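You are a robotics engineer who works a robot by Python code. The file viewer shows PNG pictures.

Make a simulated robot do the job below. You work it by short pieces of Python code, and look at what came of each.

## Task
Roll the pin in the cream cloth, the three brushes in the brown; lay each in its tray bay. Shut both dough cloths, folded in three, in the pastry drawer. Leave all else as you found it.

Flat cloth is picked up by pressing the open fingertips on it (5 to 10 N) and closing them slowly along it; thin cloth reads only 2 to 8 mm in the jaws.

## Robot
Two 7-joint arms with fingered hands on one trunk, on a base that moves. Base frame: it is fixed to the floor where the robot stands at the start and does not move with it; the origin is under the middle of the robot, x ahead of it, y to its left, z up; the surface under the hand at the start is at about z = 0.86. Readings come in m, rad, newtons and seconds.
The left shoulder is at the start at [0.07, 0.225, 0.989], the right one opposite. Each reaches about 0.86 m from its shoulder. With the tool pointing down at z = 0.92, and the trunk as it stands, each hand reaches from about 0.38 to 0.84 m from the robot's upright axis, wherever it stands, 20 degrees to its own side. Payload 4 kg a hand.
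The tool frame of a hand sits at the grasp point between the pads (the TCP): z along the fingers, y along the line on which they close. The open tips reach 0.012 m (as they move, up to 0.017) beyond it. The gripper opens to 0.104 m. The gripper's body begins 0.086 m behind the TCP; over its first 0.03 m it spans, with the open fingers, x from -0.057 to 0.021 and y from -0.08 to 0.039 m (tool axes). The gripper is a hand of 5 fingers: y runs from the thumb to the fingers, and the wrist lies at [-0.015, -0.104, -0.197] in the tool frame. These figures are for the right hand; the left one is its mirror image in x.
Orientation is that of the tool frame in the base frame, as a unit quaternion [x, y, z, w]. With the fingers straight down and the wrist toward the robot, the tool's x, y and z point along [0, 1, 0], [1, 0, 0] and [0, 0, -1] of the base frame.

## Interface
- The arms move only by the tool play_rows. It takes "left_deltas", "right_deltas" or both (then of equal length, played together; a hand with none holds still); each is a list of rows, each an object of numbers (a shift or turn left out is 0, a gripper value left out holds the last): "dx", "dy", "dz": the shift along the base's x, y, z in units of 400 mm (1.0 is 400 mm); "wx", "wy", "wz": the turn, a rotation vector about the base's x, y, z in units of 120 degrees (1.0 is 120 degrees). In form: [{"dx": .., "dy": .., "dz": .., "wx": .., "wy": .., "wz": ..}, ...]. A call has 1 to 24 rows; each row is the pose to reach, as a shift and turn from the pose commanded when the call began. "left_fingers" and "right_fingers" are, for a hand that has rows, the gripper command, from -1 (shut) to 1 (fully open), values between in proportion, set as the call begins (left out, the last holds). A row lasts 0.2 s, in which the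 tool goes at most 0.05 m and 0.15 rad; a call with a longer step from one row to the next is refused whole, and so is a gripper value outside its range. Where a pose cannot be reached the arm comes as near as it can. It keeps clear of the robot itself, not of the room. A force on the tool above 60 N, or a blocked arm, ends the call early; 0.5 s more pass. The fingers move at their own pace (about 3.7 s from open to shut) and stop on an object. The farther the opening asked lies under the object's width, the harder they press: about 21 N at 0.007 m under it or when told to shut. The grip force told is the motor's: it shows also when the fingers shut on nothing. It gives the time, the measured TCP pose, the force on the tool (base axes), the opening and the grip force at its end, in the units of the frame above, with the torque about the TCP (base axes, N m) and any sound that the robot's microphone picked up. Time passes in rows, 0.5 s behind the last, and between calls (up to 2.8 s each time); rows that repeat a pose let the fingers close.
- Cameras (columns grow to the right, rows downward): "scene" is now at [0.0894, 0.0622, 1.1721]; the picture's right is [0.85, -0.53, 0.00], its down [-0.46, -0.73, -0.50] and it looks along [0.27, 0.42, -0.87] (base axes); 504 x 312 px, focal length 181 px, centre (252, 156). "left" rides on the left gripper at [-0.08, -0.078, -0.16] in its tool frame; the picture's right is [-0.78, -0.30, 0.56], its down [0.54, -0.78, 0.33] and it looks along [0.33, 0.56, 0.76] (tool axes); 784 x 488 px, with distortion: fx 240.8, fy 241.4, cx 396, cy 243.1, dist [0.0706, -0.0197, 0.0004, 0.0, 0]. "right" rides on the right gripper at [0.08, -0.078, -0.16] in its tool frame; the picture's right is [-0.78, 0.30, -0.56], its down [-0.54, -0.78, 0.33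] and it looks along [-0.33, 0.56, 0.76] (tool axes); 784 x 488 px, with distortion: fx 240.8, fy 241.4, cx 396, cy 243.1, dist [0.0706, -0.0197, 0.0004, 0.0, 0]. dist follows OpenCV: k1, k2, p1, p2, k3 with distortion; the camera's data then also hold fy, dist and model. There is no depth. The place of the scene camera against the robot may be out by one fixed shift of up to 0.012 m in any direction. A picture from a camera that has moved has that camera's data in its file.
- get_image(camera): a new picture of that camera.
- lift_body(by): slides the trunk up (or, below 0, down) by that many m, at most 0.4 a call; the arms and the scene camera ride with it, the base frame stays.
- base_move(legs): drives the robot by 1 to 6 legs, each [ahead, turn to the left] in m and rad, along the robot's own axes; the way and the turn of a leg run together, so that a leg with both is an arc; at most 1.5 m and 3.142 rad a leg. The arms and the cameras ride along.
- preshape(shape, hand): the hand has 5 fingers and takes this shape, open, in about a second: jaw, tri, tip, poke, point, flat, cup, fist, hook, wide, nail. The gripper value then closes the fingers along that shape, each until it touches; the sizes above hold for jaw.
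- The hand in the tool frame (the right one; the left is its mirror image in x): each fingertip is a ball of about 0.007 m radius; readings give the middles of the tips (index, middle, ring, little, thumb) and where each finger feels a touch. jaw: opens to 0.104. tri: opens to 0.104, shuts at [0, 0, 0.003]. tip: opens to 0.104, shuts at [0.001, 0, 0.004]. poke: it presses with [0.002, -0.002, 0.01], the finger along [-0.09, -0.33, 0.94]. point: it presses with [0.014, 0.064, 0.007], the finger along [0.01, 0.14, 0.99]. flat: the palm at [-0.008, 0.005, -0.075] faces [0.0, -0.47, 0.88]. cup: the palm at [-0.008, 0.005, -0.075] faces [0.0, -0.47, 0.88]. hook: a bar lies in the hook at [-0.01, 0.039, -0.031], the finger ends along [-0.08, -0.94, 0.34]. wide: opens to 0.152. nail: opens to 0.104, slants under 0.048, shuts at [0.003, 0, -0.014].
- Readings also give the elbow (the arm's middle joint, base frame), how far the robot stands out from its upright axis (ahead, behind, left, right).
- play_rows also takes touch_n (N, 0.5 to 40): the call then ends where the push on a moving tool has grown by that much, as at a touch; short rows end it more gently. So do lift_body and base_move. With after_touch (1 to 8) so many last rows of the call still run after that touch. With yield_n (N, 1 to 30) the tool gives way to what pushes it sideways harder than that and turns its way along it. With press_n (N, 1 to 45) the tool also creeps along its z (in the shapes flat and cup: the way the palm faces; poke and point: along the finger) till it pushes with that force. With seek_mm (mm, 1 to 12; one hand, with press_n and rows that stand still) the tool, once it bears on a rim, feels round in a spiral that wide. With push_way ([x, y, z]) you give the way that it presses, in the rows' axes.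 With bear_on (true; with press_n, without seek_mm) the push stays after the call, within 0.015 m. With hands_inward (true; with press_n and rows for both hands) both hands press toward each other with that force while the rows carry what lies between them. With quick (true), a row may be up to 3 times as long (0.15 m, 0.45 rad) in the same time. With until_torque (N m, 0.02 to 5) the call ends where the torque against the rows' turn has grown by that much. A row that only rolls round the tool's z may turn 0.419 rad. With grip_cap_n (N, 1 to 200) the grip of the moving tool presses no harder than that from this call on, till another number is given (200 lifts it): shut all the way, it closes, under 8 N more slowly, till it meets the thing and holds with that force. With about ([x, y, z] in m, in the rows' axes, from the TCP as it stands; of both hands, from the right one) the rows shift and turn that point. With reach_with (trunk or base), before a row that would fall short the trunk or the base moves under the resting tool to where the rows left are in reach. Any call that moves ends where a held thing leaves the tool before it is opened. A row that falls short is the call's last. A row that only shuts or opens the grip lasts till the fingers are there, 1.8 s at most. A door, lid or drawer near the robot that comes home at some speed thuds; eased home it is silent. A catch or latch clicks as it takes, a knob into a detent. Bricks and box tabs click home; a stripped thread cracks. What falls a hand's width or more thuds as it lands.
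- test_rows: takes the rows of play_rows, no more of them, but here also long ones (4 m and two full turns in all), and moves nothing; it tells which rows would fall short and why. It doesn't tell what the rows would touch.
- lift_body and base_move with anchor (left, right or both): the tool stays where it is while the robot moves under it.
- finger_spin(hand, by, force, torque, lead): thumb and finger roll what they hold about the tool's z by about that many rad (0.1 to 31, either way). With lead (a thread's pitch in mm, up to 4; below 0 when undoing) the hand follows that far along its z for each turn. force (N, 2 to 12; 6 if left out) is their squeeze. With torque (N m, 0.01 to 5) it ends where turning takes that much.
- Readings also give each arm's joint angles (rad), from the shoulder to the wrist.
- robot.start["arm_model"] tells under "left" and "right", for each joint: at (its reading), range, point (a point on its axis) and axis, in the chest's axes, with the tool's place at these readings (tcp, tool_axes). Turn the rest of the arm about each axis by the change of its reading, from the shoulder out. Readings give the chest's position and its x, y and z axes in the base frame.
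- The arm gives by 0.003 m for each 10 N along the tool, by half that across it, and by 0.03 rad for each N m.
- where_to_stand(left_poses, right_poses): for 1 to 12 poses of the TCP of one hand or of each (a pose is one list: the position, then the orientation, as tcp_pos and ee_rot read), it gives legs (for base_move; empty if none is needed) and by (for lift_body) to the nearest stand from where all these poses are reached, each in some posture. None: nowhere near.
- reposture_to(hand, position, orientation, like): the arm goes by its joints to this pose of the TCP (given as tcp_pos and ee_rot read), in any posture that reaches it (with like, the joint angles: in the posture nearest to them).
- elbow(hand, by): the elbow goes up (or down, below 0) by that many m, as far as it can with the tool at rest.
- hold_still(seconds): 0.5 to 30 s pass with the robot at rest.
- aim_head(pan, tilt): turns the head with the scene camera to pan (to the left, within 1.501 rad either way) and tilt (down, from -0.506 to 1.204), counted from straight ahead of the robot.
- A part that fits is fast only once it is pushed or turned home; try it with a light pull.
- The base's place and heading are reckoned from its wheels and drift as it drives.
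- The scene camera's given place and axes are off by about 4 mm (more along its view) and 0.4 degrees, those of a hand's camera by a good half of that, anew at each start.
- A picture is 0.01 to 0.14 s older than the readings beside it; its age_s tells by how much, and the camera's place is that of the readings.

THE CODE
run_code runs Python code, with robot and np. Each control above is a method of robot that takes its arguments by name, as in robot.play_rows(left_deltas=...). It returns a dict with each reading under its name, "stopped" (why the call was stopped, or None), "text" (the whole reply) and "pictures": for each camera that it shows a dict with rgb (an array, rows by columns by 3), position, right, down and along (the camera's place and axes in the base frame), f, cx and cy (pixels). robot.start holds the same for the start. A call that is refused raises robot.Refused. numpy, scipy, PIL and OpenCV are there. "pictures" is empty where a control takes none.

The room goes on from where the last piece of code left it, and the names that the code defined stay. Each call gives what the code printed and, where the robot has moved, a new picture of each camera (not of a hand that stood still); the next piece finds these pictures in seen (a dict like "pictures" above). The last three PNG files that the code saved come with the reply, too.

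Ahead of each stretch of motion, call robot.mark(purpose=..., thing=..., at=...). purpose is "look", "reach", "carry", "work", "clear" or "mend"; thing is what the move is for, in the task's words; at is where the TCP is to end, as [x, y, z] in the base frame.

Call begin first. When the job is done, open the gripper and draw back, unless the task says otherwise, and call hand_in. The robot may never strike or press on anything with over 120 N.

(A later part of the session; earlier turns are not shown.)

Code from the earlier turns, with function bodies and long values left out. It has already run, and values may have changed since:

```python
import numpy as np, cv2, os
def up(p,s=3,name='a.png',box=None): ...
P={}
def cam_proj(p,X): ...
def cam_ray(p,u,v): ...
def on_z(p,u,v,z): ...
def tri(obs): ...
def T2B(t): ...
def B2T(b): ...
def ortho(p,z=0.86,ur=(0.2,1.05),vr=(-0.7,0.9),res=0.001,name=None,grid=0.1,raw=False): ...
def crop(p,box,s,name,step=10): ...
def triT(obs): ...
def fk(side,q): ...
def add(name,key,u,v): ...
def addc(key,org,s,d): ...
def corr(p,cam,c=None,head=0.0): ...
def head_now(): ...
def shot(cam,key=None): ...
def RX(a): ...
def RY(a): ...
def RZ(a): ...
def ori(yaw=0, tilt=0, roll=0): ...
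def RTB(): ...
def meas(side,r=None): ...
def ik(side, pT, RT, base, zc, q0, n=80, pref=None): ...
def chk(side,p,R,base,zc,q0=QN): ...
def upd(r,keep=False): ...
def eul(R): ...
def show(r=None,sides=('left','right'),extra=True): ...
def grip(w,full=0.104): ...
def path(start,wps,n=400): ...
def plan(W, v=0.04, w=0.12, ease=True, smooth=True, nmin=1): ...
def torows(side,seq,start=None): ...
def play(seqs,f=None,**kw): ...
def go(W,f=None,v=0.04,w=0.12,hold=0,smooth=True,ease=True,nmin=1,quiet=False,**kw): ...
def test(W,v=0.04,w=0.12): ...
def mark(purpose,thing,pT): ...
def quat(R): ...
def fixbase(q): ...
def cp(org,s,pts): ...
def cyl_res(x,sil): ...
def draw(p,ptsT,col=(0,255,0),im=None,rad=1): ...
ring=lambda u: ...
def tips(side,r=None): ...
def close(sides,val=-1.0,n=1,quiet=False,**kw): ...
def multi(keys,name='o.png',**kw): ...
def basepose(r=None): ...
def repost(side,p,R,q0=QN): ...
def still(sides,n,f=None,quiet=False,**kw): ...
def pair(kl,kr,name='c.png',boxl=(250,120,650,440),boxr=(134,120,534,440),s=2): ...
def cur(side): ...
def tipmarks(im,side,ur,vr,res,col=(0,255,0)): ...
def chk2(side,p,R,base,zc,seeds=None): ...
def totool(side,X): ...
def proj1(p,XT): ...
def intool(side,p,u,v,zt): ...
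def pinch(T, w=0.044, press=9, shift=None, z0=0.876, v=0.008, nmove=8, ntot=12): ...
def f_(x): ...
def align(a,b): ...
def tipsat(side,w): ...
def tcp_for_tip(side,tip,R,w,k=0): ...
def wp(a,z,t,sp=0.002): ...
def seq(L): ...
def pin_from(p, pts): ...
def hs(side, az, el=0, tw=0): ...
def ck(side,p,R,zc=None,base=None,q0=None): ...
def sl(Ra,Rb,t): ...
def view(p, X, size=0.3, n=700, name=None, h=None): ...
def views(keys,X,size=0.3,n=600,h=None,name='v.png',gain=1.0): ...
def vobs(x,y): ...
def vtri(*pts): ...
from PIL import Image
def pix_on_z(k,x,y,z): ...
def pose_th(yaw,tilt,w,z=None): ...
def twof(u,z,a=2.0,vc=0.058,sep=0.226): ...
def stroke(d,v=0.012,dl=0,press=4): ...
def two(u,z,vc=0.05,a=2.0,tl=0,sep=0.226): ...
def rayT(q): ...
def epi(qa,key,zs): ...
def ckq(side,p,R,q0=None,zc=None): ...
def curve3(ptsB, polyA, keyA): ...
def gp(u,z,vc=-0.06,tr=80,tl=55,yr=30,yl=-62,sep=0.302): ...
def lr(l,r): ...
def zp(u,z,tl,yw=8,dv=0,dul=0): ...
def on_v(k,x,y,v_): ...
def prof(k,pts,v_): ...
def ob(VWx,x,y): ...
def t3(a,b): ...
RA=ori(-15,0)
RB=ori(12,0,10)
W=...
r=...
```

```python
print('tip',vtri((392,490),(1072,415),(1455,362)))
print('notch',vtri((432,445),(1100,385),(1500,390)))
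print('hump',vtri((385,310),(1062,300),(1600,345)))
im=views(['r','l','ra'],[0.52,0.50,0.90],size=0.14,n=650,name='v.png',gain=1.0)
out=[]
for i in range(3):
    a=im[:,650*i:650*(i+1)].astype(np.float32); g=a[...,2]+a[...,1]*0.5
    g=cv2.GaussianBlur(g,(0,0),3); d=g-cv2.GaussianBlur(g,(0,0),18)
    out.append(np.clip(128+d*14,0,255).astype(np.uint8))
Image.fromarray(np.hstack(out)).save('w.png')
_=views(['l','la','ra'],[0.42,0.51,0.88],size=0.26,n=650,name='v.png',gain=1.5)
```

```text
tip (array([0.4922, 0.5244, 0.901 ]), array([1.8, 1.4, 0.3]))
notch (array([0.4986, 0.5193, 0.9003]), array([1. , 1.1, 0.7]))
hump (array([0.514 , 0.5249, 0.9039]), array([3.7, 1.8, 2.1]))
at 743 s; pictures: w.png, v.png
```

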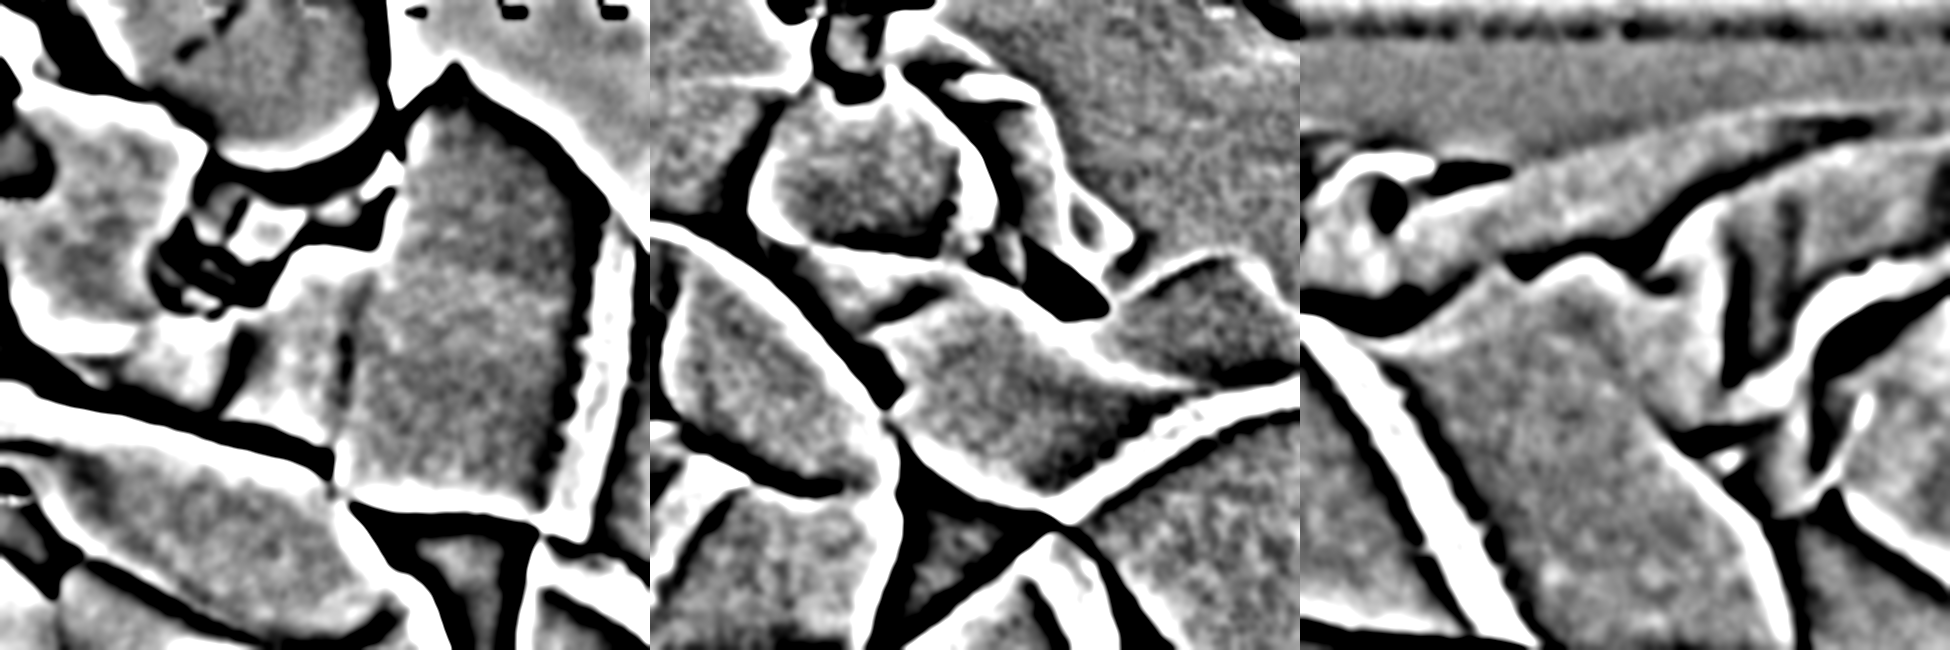

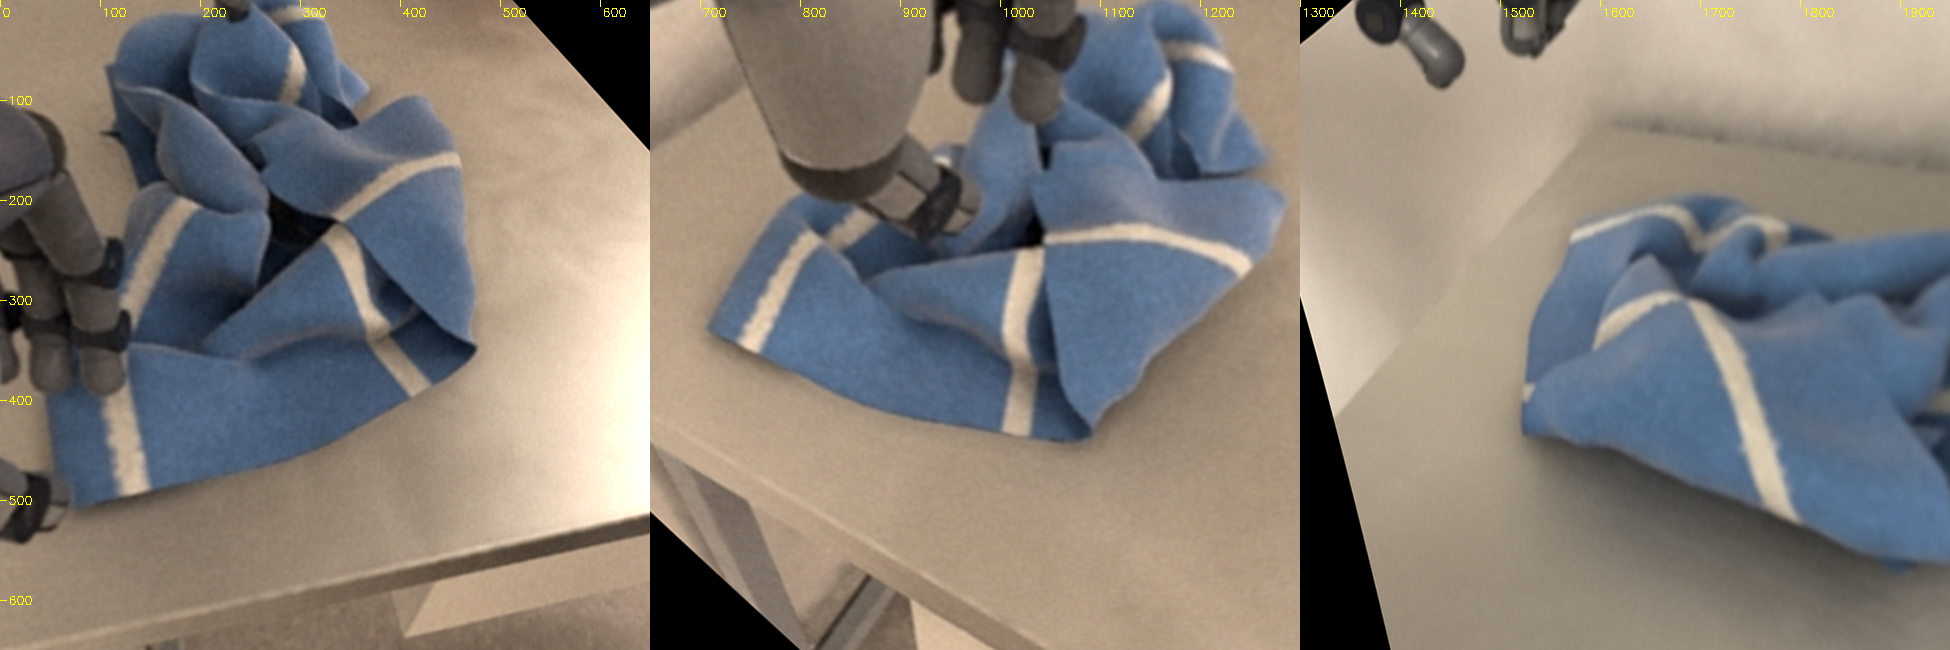

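```python
pA=vtri((75,505),(708,327)); print('A',pA)
s1=vtri((132,495),(748,349),(1572,237)); print('s1',s1)
s2=vtri((422,392),(1015,433),(1527,392)); print('s2',s2)
fo=vtri((476,349),(1090,435),(1524,432)); print('fold',fo)
s3=vtri((338,217),(1044,240),(1700,305)); print('s3',s3)
mid=vtri((300,455),(885,412)); print('mid',mid)
tipB=np.array([0.4922,0.5244,0.901])
n=np.linalg.norm
print(n(pA[0]-s1[0]), n(s1[0]-mid[0])+n(mid[0]-s2[0]), n(s2[0]-fo[0]), n(fo[0]-s3[0]), n(s3[0]-tipB))
multi(['s21'],z=0.865,ur=(0.3,0.6),vr=(-0.3,0.2),res=0.0005,grid=0.05,name='o.png')
```

```text
A (array([0.3699, 0.6081, 0.8725]), array([0.6, 0.5]))
s1 (array([0.3701, 0.5889, 0.8694]), array([1.2, 1.2, 0.9]))
s2 (array([0.3908, 0.4764, 0.8642]), array([0.8, 0.9, 0.3]))
fold (array([0.4013, 0.45  , 0.8692]), array([1. , 0.4, 1.7]))
s3 (array([0.4533, 0.4968, 0.9047]), array([0.3, 0.3, 0.5]))
mid (array([0.3795, 0.5291, 0.8549]), array([1., 1.]))
0.019449678660584613 0.11694101908914442 0.028848050194077227 0.07845055767806879 0.04783994147153611
at 743 s; pictures: o.png
```

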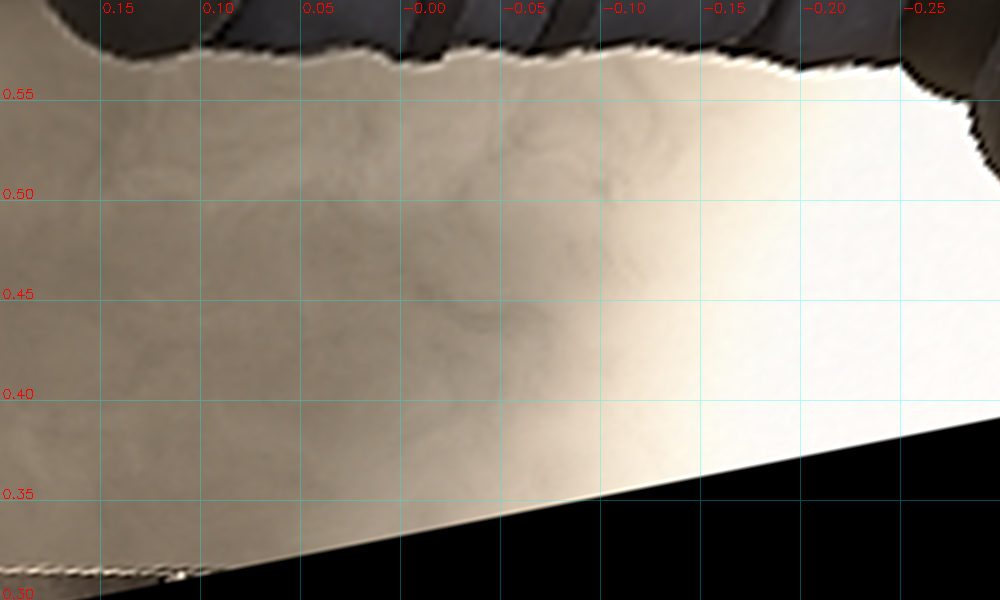

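```python
for q in [(75,505),(132,495),(47,405)]:
    o,d=rayT(q)
    print(q,[ (o+d*(z-o[2])/d[2]).round(4) for z in (0.862,0.866,0.87)])
_=views(['r','l','la'],[0.475,0.53,0.895],size=0.10,n=650,name='v.png',gain=2.0)
```

```text
(75, 505) [array([0.3742, 0.6117, 0.862 ]), array([0.3724, 0.6103, 0.866 ]), array([0.3705, 0.609 , 0.87  ])]
(132, 495) [array([0.3735, 0.5917, 0.862 ]), array([0.3716, 0.5908, 0.866 ]), array([0.3698, 0.5898, 0.87  ])]
(47, 405) [array([0.4187, 0.6235, 0.862 ]), array([0.416 , 0.6219, 0.866 ]), array([0.4133, 0.6204, 0.87  ])]
at 743 s; pictures: v.png
```

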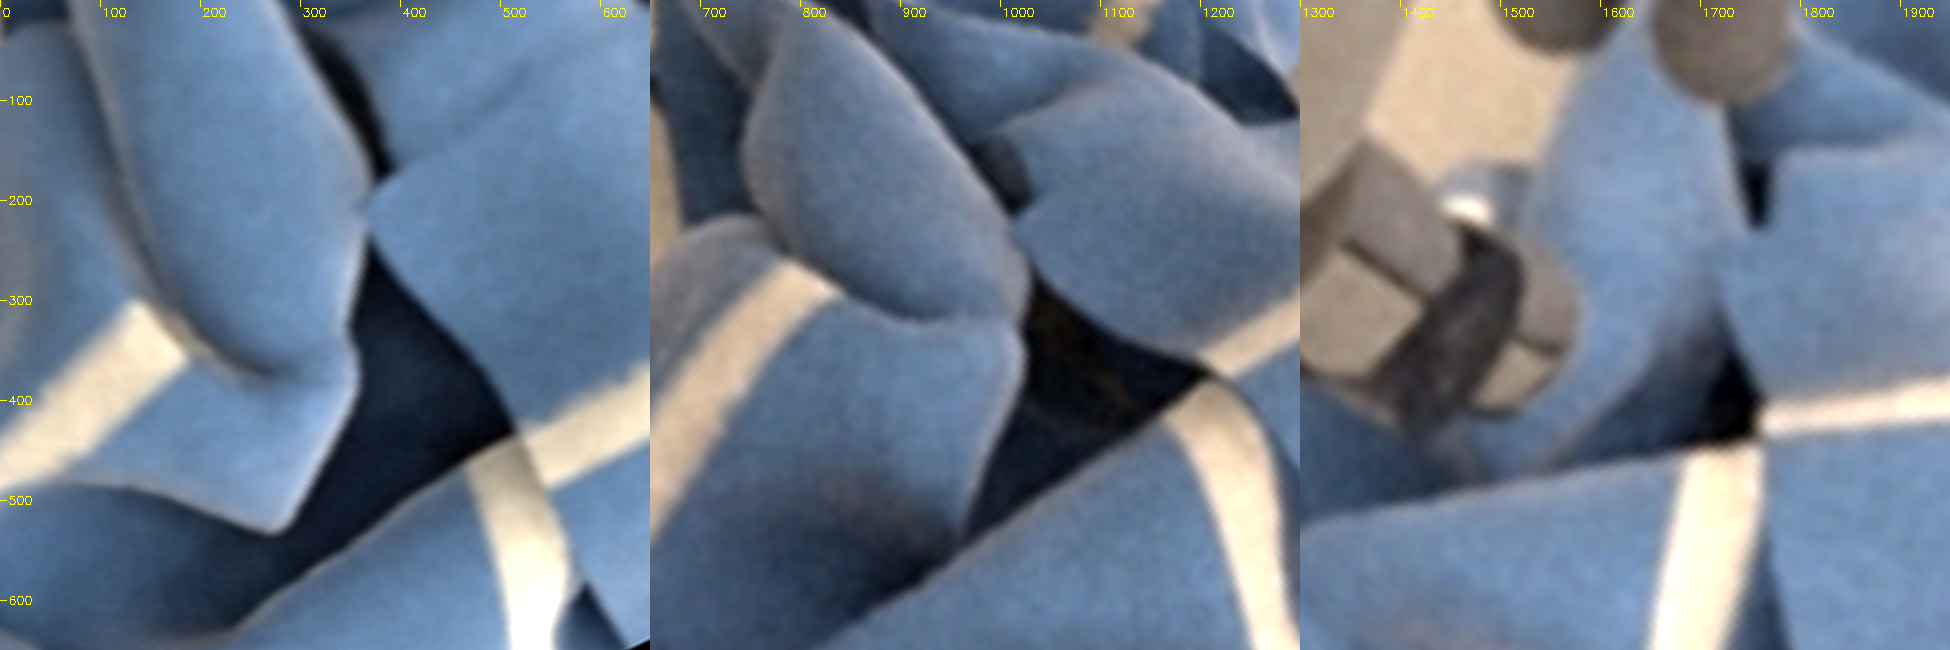

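```python
print('ridge end',vtri((350,345),(1015,325)), vtri((275,532),(960,540)), vtri((368,190),(1020,250)))
print('flap edge mid',vtri((465,355),(1120,345)), 'tip',vtri((355,212),(1010,228),(1705,245)))
mark('reach','blue dough cloth',[0.389,0.60,0.866])
r=pinch({'left':([0.380,0.601],ori(-20,0))},w=0.028,press=8,nmove=5,ntot=9)
print([l for l in r['text'].split('\n') if 'touch' in l])
```

```text
ridge end (array([0.4718, 0.5251, 0.8972]), array([1.4, 1.2])) (array([0.4426, 0.5352, 0.8821]), array([1.3, 1.1])) (array([0.4966, 0.5218, 0.8916]), array([0.8, 0.7]))
flap edge mid (array([0.4705, 0.5077, 0.8936]), array([0.2, 0.2])) tip (array([0.4918, 0.5246, 0.9005]), array([1.6, 1.3, 0.3]))
left pressed z 0.8736 F 8.2
t 749.1 stopped None base [0.022 0.08 ] 0.941 zc 1.2289
  left [0.3891 0.5971 0.8738] ytr [-20.    0.3   0. ] F [-0.4 -1.8  7. ] w 0.0 g 21.4 el [0.   0.55 1.1 ] q [ 1.13  0.26 -1.23  0.98  1.53 -1.   -0.76]
   > left_mean force: [1.65, -1.12, 8.28]
   > right_mean force: [0.93, -1.3, -0.15]
   > left joints allow a turn about the tool's z of: [0.524, -2.443]
[]
at 749 s; pictures: scene, left
```

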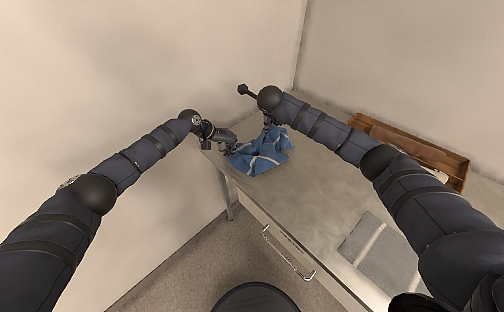

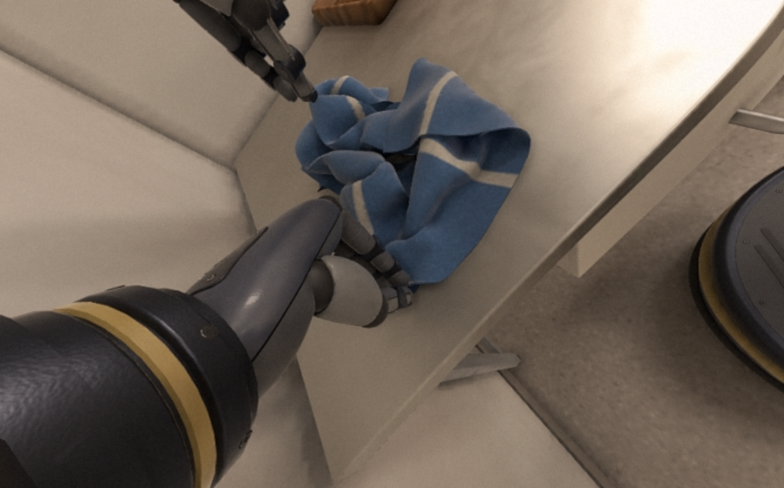

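```python
RB=ori(118,-20,0)
W={'left':[([0.384,0.60,0.888],ori(-16,15)),([0.372,0.605,0.905],ori(-8,40))],'right':[([0.52,0.505,0.972],ori(65,-8,5)),([0.485,0.503,0.95],RB)]}
ck('right',[0.485,0.503,0.90],RB)
r=test(W)
if 'every row is in reach' in r['text']:
    mark('reach','blue dough cloth',[0.485,0.503,0.90])
    r=go(W,f={'right':grip(0.028)})
    print(r['right_fingertips'])
    shot('left','l');shot('right','r');shot('scene','s')
    _=views(['r','l','s'],[0.48,0.52,0.90],size=0.16,n=650,name='v.png',gain=1.7)
```

```text
right [0.485 0.503 0.9  ] q [ 1.18  0.4  -1.2   1.15  1.29 -1.34 -0.46] err 0.0 0.0 el [0.51 0.17 1.12] m 0.67
TEST 17 every row is in reach
left fingertips at the last pose, as now bent (base frame): [[0.161, 0.688, 0.898], [0.154, 0.705, 0.897], [0.149, 0.721, 0.899], [0.141, 0.734, 0.91], [0.152, 0.695, 0.895]]
right fingertips at the last pose, as now bent (base frame): [[0.284, 0.644, 0.939], [0.293, 0.648, 0.995], [0.304, 0.66, 1.003], [0.31, 0.669, 1.01], [0.309, 0.62, 0.953]]
t 754.4 stopped None base [0.022 0.08 ] 0.941 zc 1.2292
  left [0.371  0.6063 0.8993] ytr [-8.  39.4  0.3] F [2.8 0.1 0.2] w 0.0 g 21.0 el [-0.11  0.51  1.  ] q [ 0.66  0.45 -0.77  1.3   1.89 -0.61 -1.22]
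  right [0.4851 0.5031 0.949 ] ytr [117.9 -20.1   0.3] F [1.9 0.2 1.6] w 0.0277 g 0.0 el [0.51 0.17 1.14] q [ 1.24  0.41 -1.15  1.18  1.31 -1.44 -0.43]
   > left joints allow a turn about the tool's z of: [2.269, -0.175]
   > right joints allow a turn about the tool's z of: [2.793, -0.873]
[[-0.0007, 0.0217, 0.0047], [-0.0094, -0.0041, -0.0475], [-0.025, -0.0071, -0.0556], [-0.0357, -0.0086, -0.0619], [0.0003, -0.0218, 0.0029]]
at 754 s; pictures: scene, right, left, v.png
```

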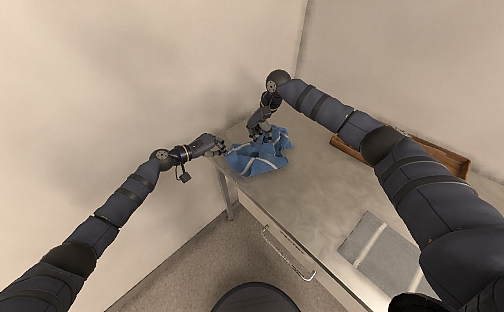

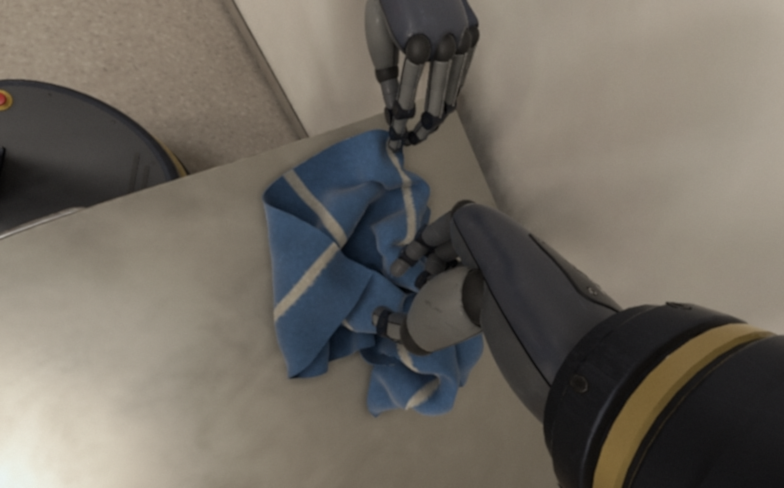

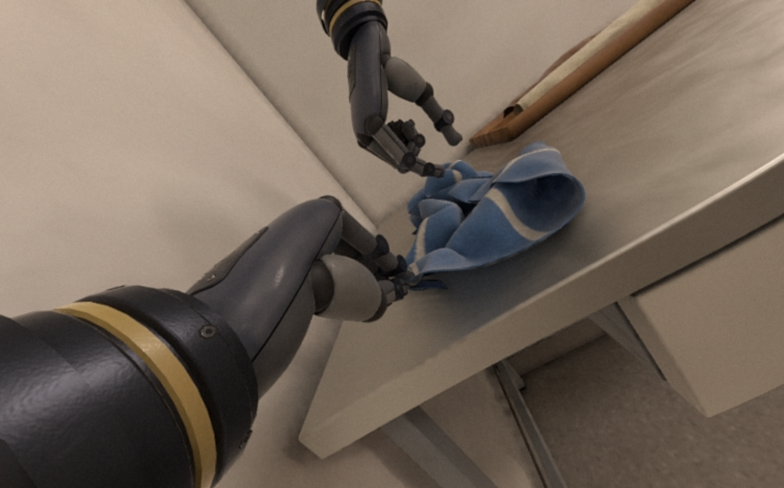

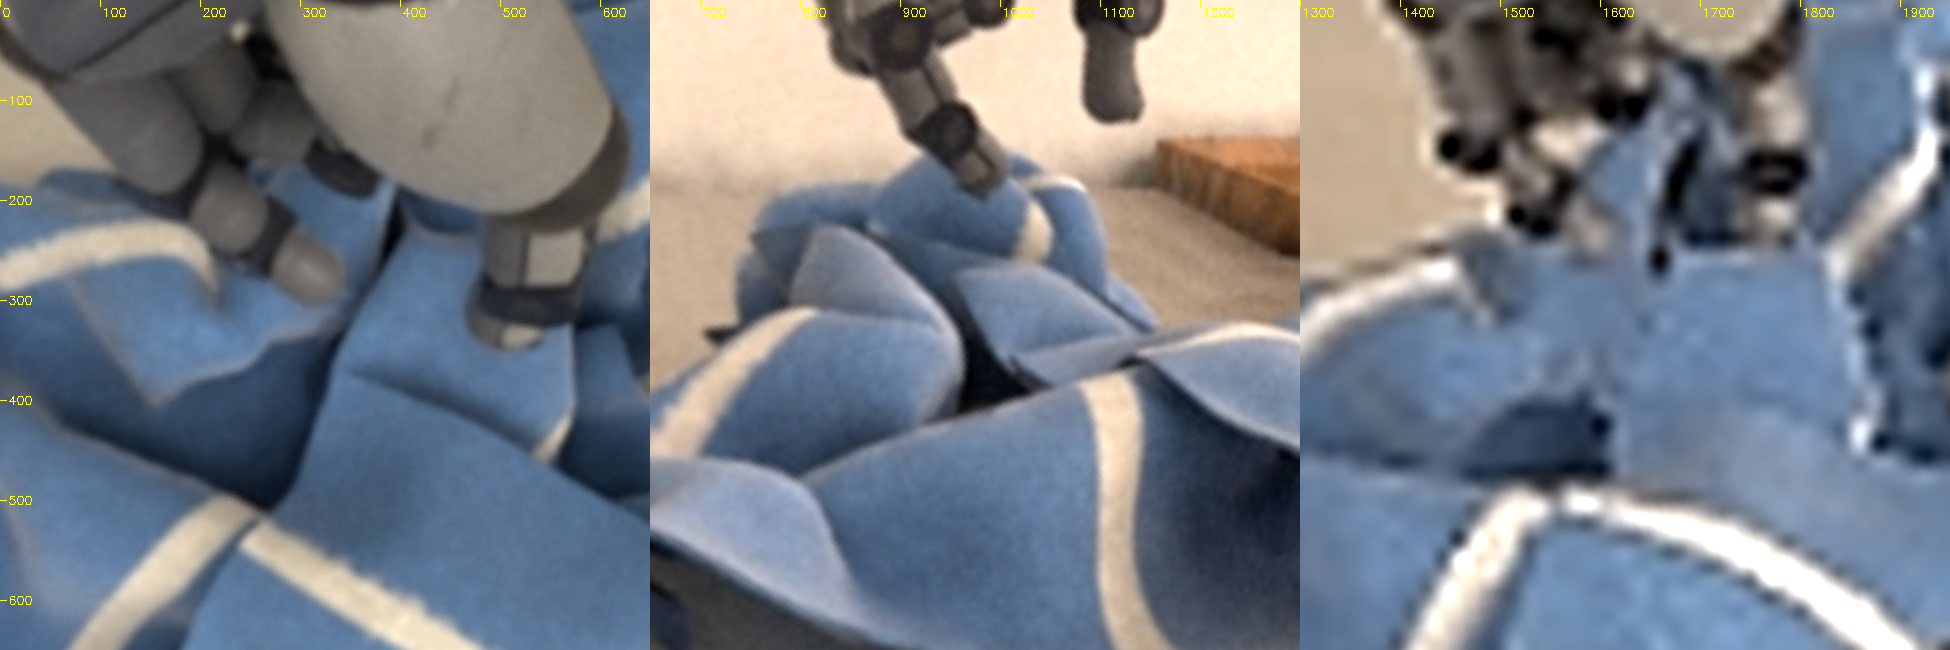

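```python
print('tip',vtri((335,368),(1008,355)), vtri((335,368),(1008,355),(1610,405)))
print('s3',vtri((255,535),(1170,348),(1560,500)))
print('s2 hump',vtri((225,497),(1105,375),(1525,495)))
print('ridge end',vtri((270,340),(950,330)))
print('hump',vtri((405,235),(962,272)))
print('index',tips('right')[0].round(4),'thumb',tips('right')[4].round(4))
curve3([(1100,340),(1150,333)],[(335,368),(440,400),(540,460),(650,520)],'r')
_=views(['r'],[0.52,0.49,0.89],size=0.24,n=1000,name='w.png',gain=1.7)
```

```text
tip (array([0.4765, 0.5118, 0.8929]), array([0.3, 0.3])) (array([0.4716, 0.5122, 0.8914]), array([4.9, 2.6, 1.7]))
s3 (array([0.4291, 0.4882, 0.9065]), array([6.4, 4.9, 1.5]))
s2 hump (array([0.4297, 0.5006, 0.9001]), array([5.9, 3.8, 1.5]))
ridge end (array([0.467 , 0.5259, 0.9017]), array([1.1, 1. ]))
hump (array([0.5081, 0.5219, 0.9079]), array([1.2, 1. ]))
index [0.4769 0.52   0.9371] thumb [0.4949 0.484  0.9538]
(1100, 340) [0.492 0.486 0.892] 0.0 [450. 406.]
(1150, 333) [0.496  0.4719 0.8925] 0.2 [501. 437.]
at 754 s; pictures: w.png
```

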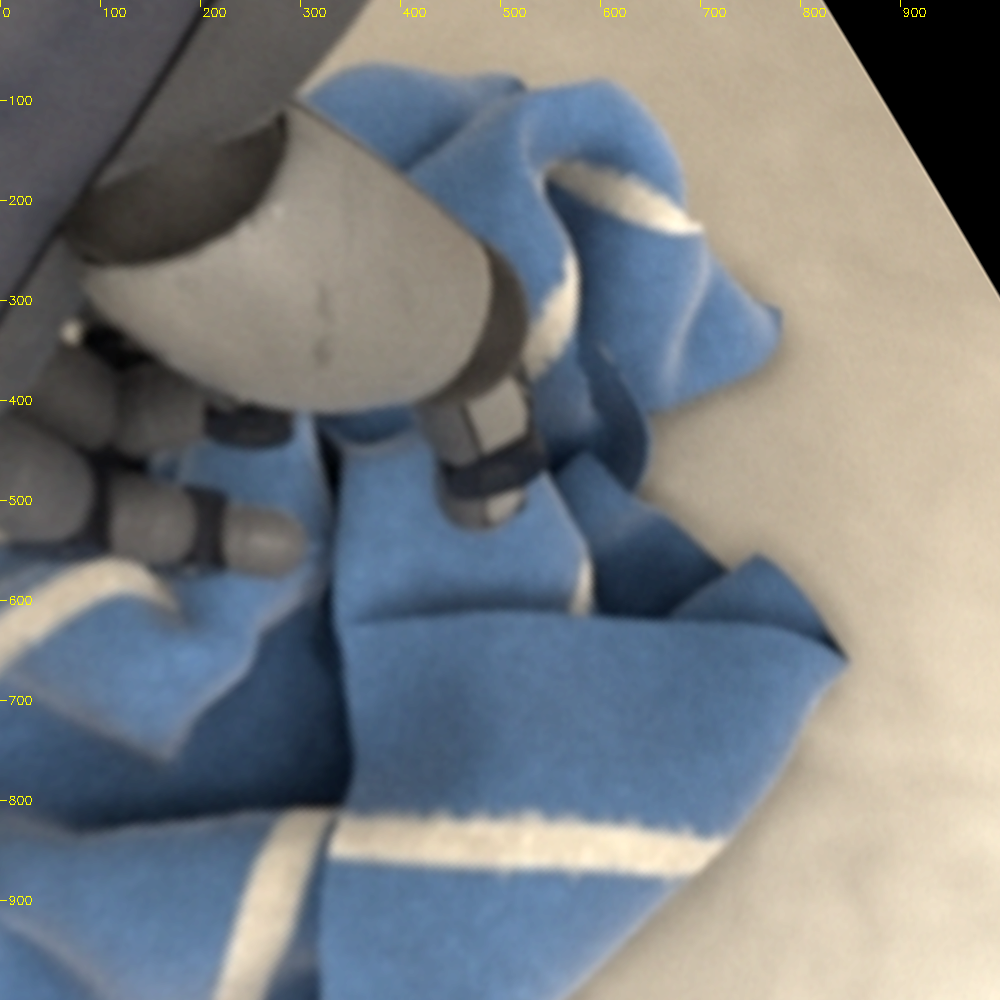

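```python
_=views(['r','l','s'],[0.48,0.52,0.90],size=0.16,n=650,name='v.png',gain=1.7)
curve3([(1030,372),(1050,383)],[(335,368),(318,415),(300,480),(262,522)],'r')
RB=ori(116,-18,0)
pp=np.array([0.469,0.497,0.888]); tB=pp-0.004*RB[:,2]
r=go({'right':[(tB+np.array([0,0.002,0.025]),RB),(tB,RB)]},v=0.015,hold=1)
print(tips('right')[[0,4]].round(4))
shot('left','l');shot('right','r');shot('scene','s')
_=views(['r','l'],[0.47,0.505,0.89],size=0.12,n=800,name='v.png',gain=1.8)
```

```text
(1030, 372) [0.4695 0.5075 0.8906] 0.0 [324. 399.]
(1050, 383) [0.4633 0.5036 0.8896] 0.0 [315. 427.]
t 756.1 stopped None base [0.022 0.08 ] 0.941 zc 1.2292
  right [0.4687 0.4984 0.8921] ytr [116.1 -18.4  -0.1] F [ 2.1 -0.7  0.9] w 0.0277 g 0.0 el [0.51 0.16 1.1 ] q [ 1.13  0.42 -1.17  1.24  1.24 -1.32 -0.38]
   > right joints allow a turn about the tool's z of: [2.618, -0.873]
[[0.4609 0.5159 0.8808]
 [0.4779 0.4789 0.8962]]
at 756 s; pictures: scene, right, v.png
```

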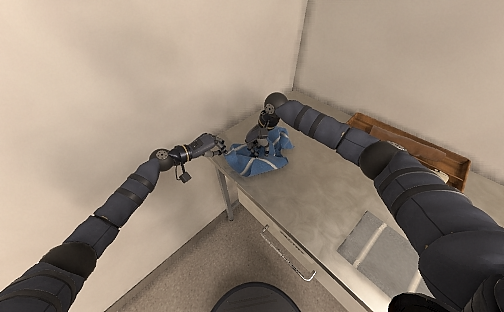

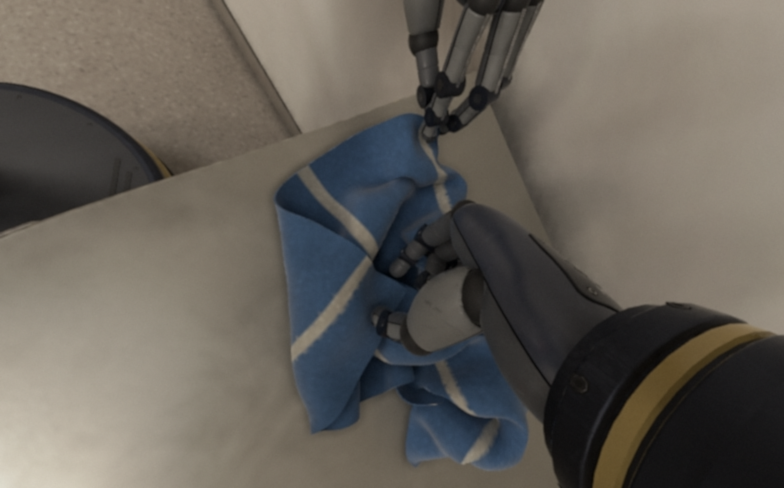

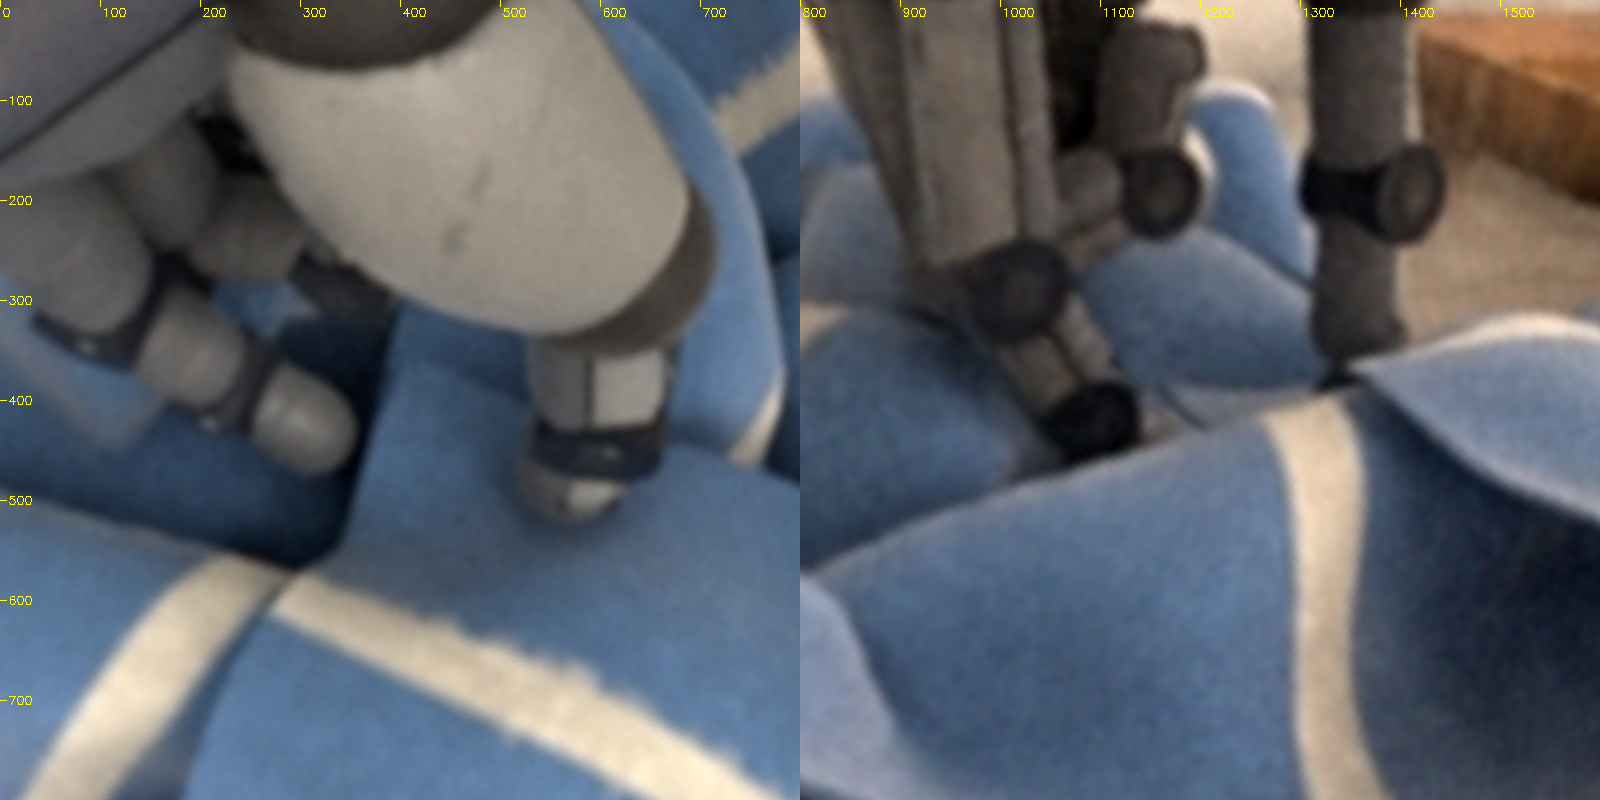

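```python
p,R=cur('right'); n_=np.array([-0.446,0.895,0])
rows=[(p-n_*0.005*min(1,(i+1)/4)+np.array([0,0,-0.001]),R) for i in range(8)]
r=play({'right':rows},{'right':-1}); show(r,('right',))
p,R=cur('right')
mark('carry','blue dough cloth',[0.45,0.3,1.2])
r=go({'right':[(p+np.array([-0.003,-0.012,0.035]),ori(105,-8))]},v=0.015)
shot('left','l');shot('right','r');shot('scene','s')
_=views(['r','l'],[0.47,0.49,0.91],size=0.16,n=800,name='v.png',gain=1.8)
```

```text
t 758.1 stopped None base [0.022 0.08 ] 0.941 zc 1.2292
  right [0.4706 0.4941 0.8908] ytr [116.1 -18.4  -0.1] F [1.4 0.1 1.7] w 0.0 g 20.7 el [0.51 0.16 1.1 ] q [ 1.12  0.44 -1.16  1.25  1.24 -1.32 -0.38]
   > left_mean force: [2.58, 1.05, 0.12]
   > right_mean force: [1.31, 0.54, 1.78]
   > right joints allow a turn about the tool's z of: [2.793, -0.873]
t 759.5 stopped None base [0.022 0.08 ] 0.941 zc 1.2292
  right [0.4679 0.482  0.9263] ytr [104.9  -7.5   0. ] F [1.1 0.2 1.3] w 0.0 g 3.5 el [0.53 0.1  1.1 ] q [ 1.05  0.6  -1.07  1.52  1.19 -1.22 -0.12]
   > right joints allow a turn about the tool's z of: [3.142, -1.571]
at 759 s; pictures: scene, right, v.png
```

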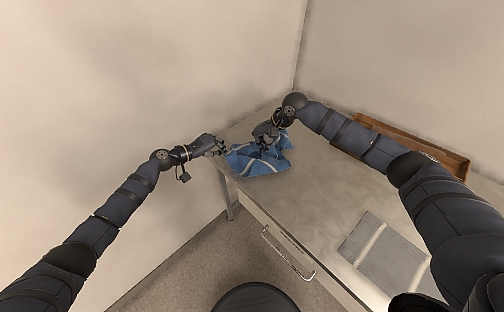

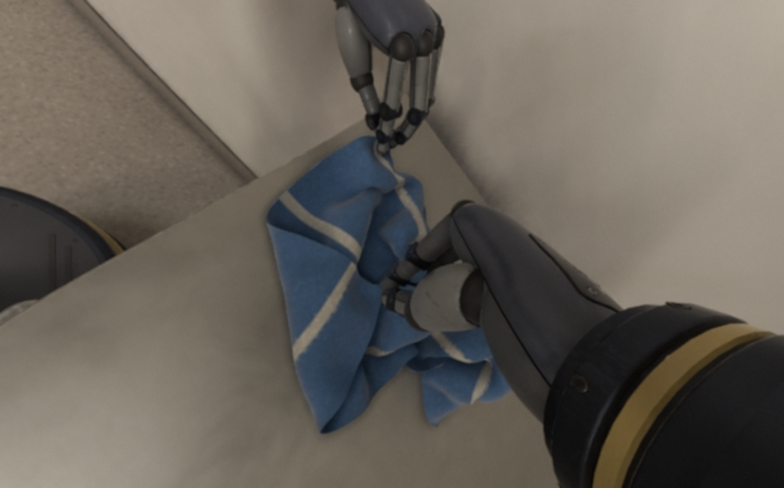

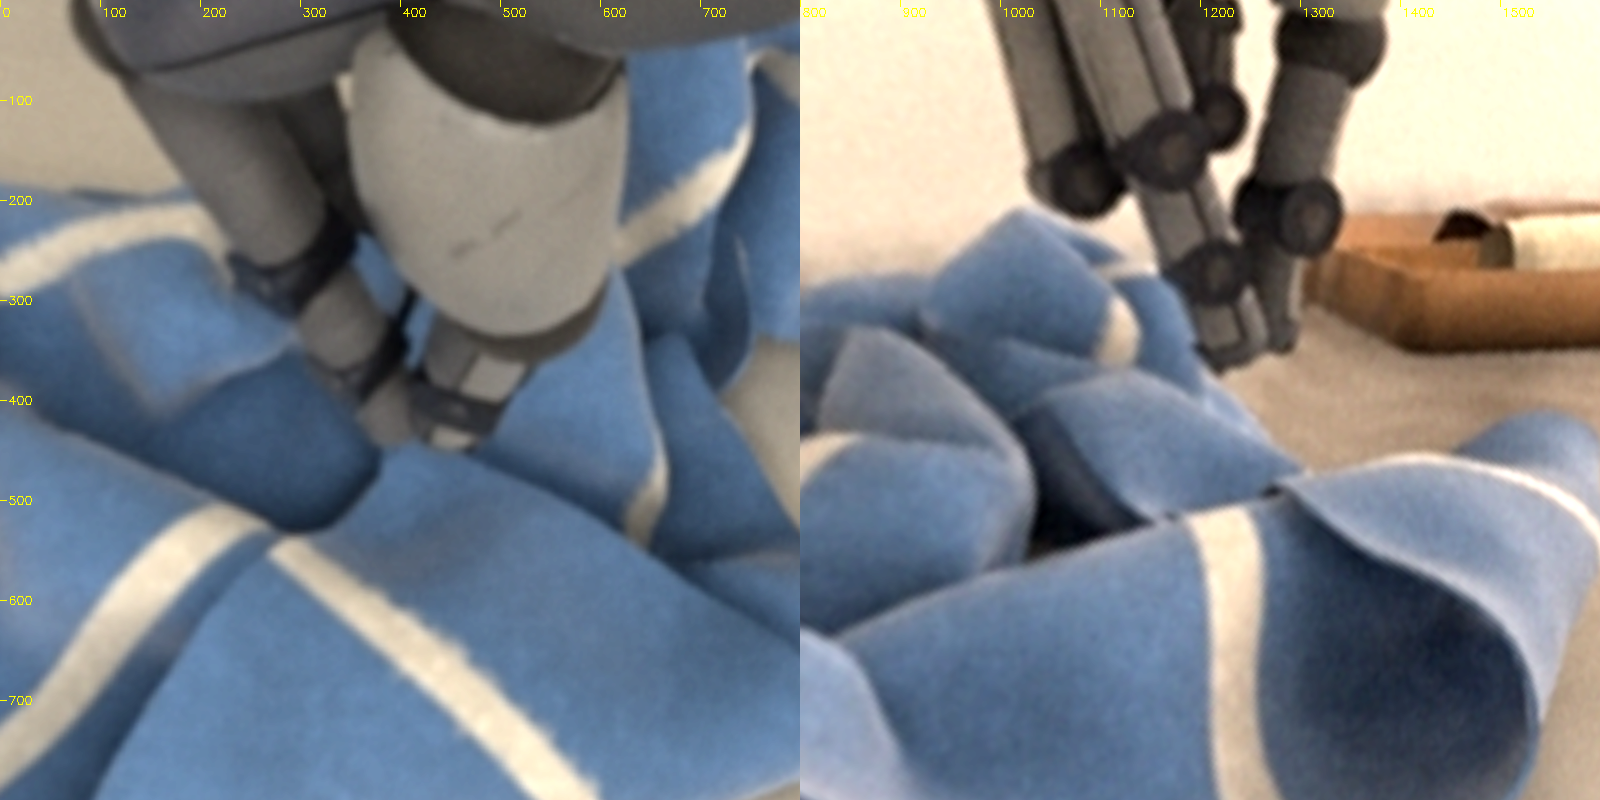

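```python
P['r_a']=P['r']; P['l_a']=P['l']
RB=ori(116,-38,0)
def tcp_idx(ix,R,w): return np.array(ix,float)-R@np.array([0,0.0065+0.545*w,0.0045])
mark('mend','blue dough cloth',[0.468,0.495,0.89])
W={'right':[(tcp_idx([0.456,0.511,0.912],RB,0.04),RB)]}
r=test(W)
if 'every row is in reach' in r['text']:
    r=go(W,f={'right':grip(0.04)},hold=3)
    print(tips('right')[[0,4]].round(4))
    shot('left','l');shot('right','r');shot('scene','s')
    _=views(['r_a','r','l'],[0.465,0.50,0.89],size=0.12,n=650,name='v.png',gain=1.9)
```

```text
TEST 6 every row is in reach
right fingertips at the last pose, as now bent (base frame): [[0.278, 0.616, 0.928], [0.262, 0.647, 0.98], [0.271, 0.66, 0.987], [0.278, 0.67, 0.992], [0.285, 0.614, 0.934]]
t 761.5 stopped None base [0.022 0.08 ] 0.941 zc 1.2292
  right [0.4643 0.4943 0.9332] ytr [116.  -38.1   0.1] F [ 1.3 -0.2  1.3] w 0.0413 g 0.0 el [0.47 0.23 1.14] q [ 1.29  0.22 -1.26  1.01  1.21 -1.64 -0.35]
   > left_mean force: [2.64, 0.4, 0.58]
   > right_mean force: [1.52, 0.24, 1.16]
   > right joints allow a turn about the tool's z of: [2.269, -0.524]
[[0.4566 0.5117 0.9131]
 [0.4745 0.4722 0.9476]]
at 761 s; pictures: scene, right, v.png
```

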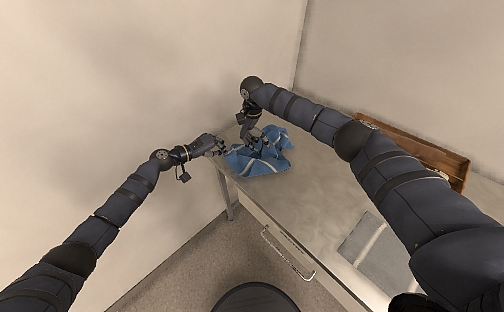

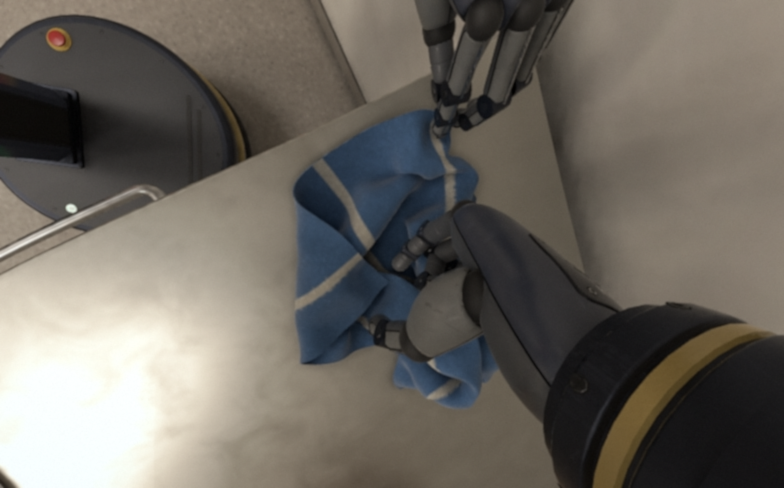

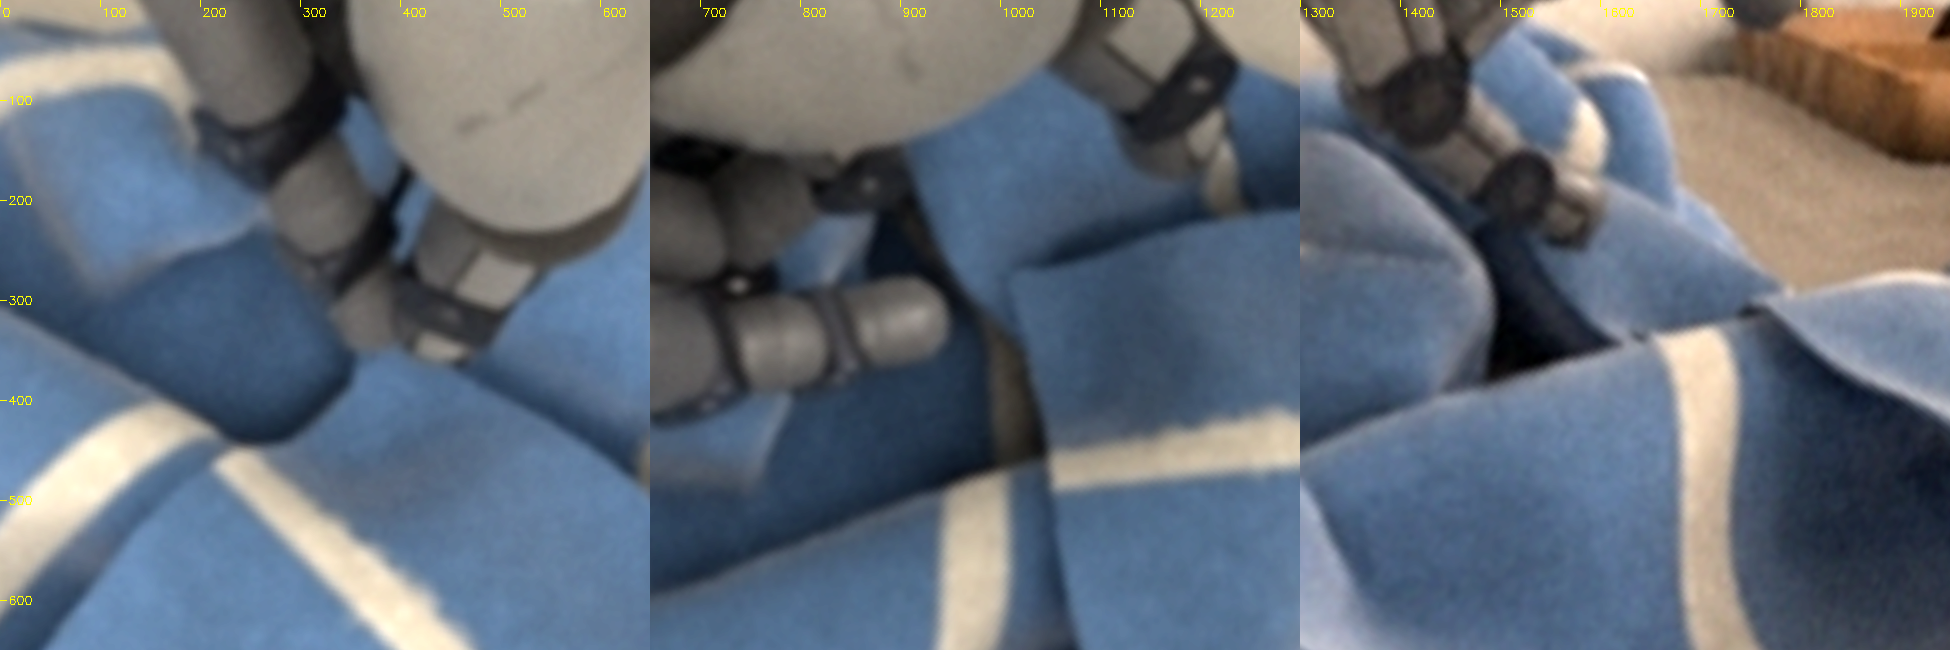

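```python
print('B',vtri((1008,267),(1622,332)))
print('s3',vtri((228,458),(1052,470)))
curve3([(352,370),(330,405),(300,432),(260,445)],[(1008,267),(1025,345),(1045,430),(1052,470)],'r')
print('long edge'); curve3([(470,367),(560,415),(630,465)],[(1008,267),(1100,252),(1200,222),(1295,210)],'r')
print('lower edge'); curve3([(1540,255),(1575,305),(1610,335)],[(905,160),(950,275),(990,315),(1025,345),(1100,400)],'r')
```

```text
B (array([0.4807, 0.4962, 0.8834]), array([1.6, 1.5]))
s3 (array([0.4355, 0.4844, 0.8978]), array([0.6, 0.6]))
(352, 370) [0.4651 0.4909 0.8864] 0.0 [1023.  335.]
(330, 405) [0.4587 0.4886 0.8825] 0.0 [1032.  375.]
(300, 432) [0.4508 0.4866 0.8842] 0.2 [1041.  412.]
(260, 445) [0.4417 0.4854 0.8924] 0.0 [1048.  447.]
long edge
(470, 367) [0.4779 0.4743 0.9009] 0.0 [1122.  245.]
(560, 415) [0.4868 0.4598 0.8961] 1.0 [1199.  222.]
(630, 465) [0.5087 0.4538 0.8546] 1.3 [1196.  223.]
lower edge
(1540, 255) [0.4884 0.5127 0.8979] 0.0 [916. 188.]
(1575, 305) [0.4787 0.5073 0.8902] 0.0 [942. 255.]
(1610, 335) [0.4728 0.5014 0.8856] 0.0 [970. 295.]
at 761 s; pictures: none, as the robot has not moved
```

```python
RB=ori(108,-36,0); w_=0.055
W={'right':[(tcp_idx([0.451,0.505,0.885],RB,w_),RB),(tcp_idx([0.451,0.501,0.8725],RB,w_),RB),(tcp_idx([0.4555,0.483,0.872],RB,w_),RB),(tcp_idx([0.458,0.478,0.889],RB,w_),RB)]}
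r=go({'right':[(tcp_idx([0.453,0.508,0.90],RB,w_),RB)]},f={'right':grip(w_)},v=0.012,hold=1,quiet=True)
print(tips('right')[[0,4]].round(4))
r=go(W,v=0.006,smooth=False,ease=False)
print(tips('right')[[0,4]].round(4))
shot('left','l');shot('right','r');shot('scene','s')
_=views(['r','l'],[0.46,0.485,0.89],size=0.12,n=800,name='v.png',gain=1.9)
```

```text
[[0.4548 0.5059 0.9005]
 [0.4717 0.453  0.9433]]
t 764.9 stopped None base [0.022 0.08 ] 0.941 zc 1.2303
  right [0.4657 0.4528 0.914 ] ytr [107.8 -35.9  -0.3] F [ 1.6 -0.2  1.3] w 0.053 g 0.0 el [0.5  0.18 1.12] q [ 1.21  0.39 -1.25  1.26  1.2  -1.61 -0.14]
   > right joints allow a turn about the tool's z of: [2.443, -1.047]
[[0.4585 0.4775 0.8898]
 [0.475  0.4243 0.9323]]
at 765 s; pictures: scene, right, v.png
```

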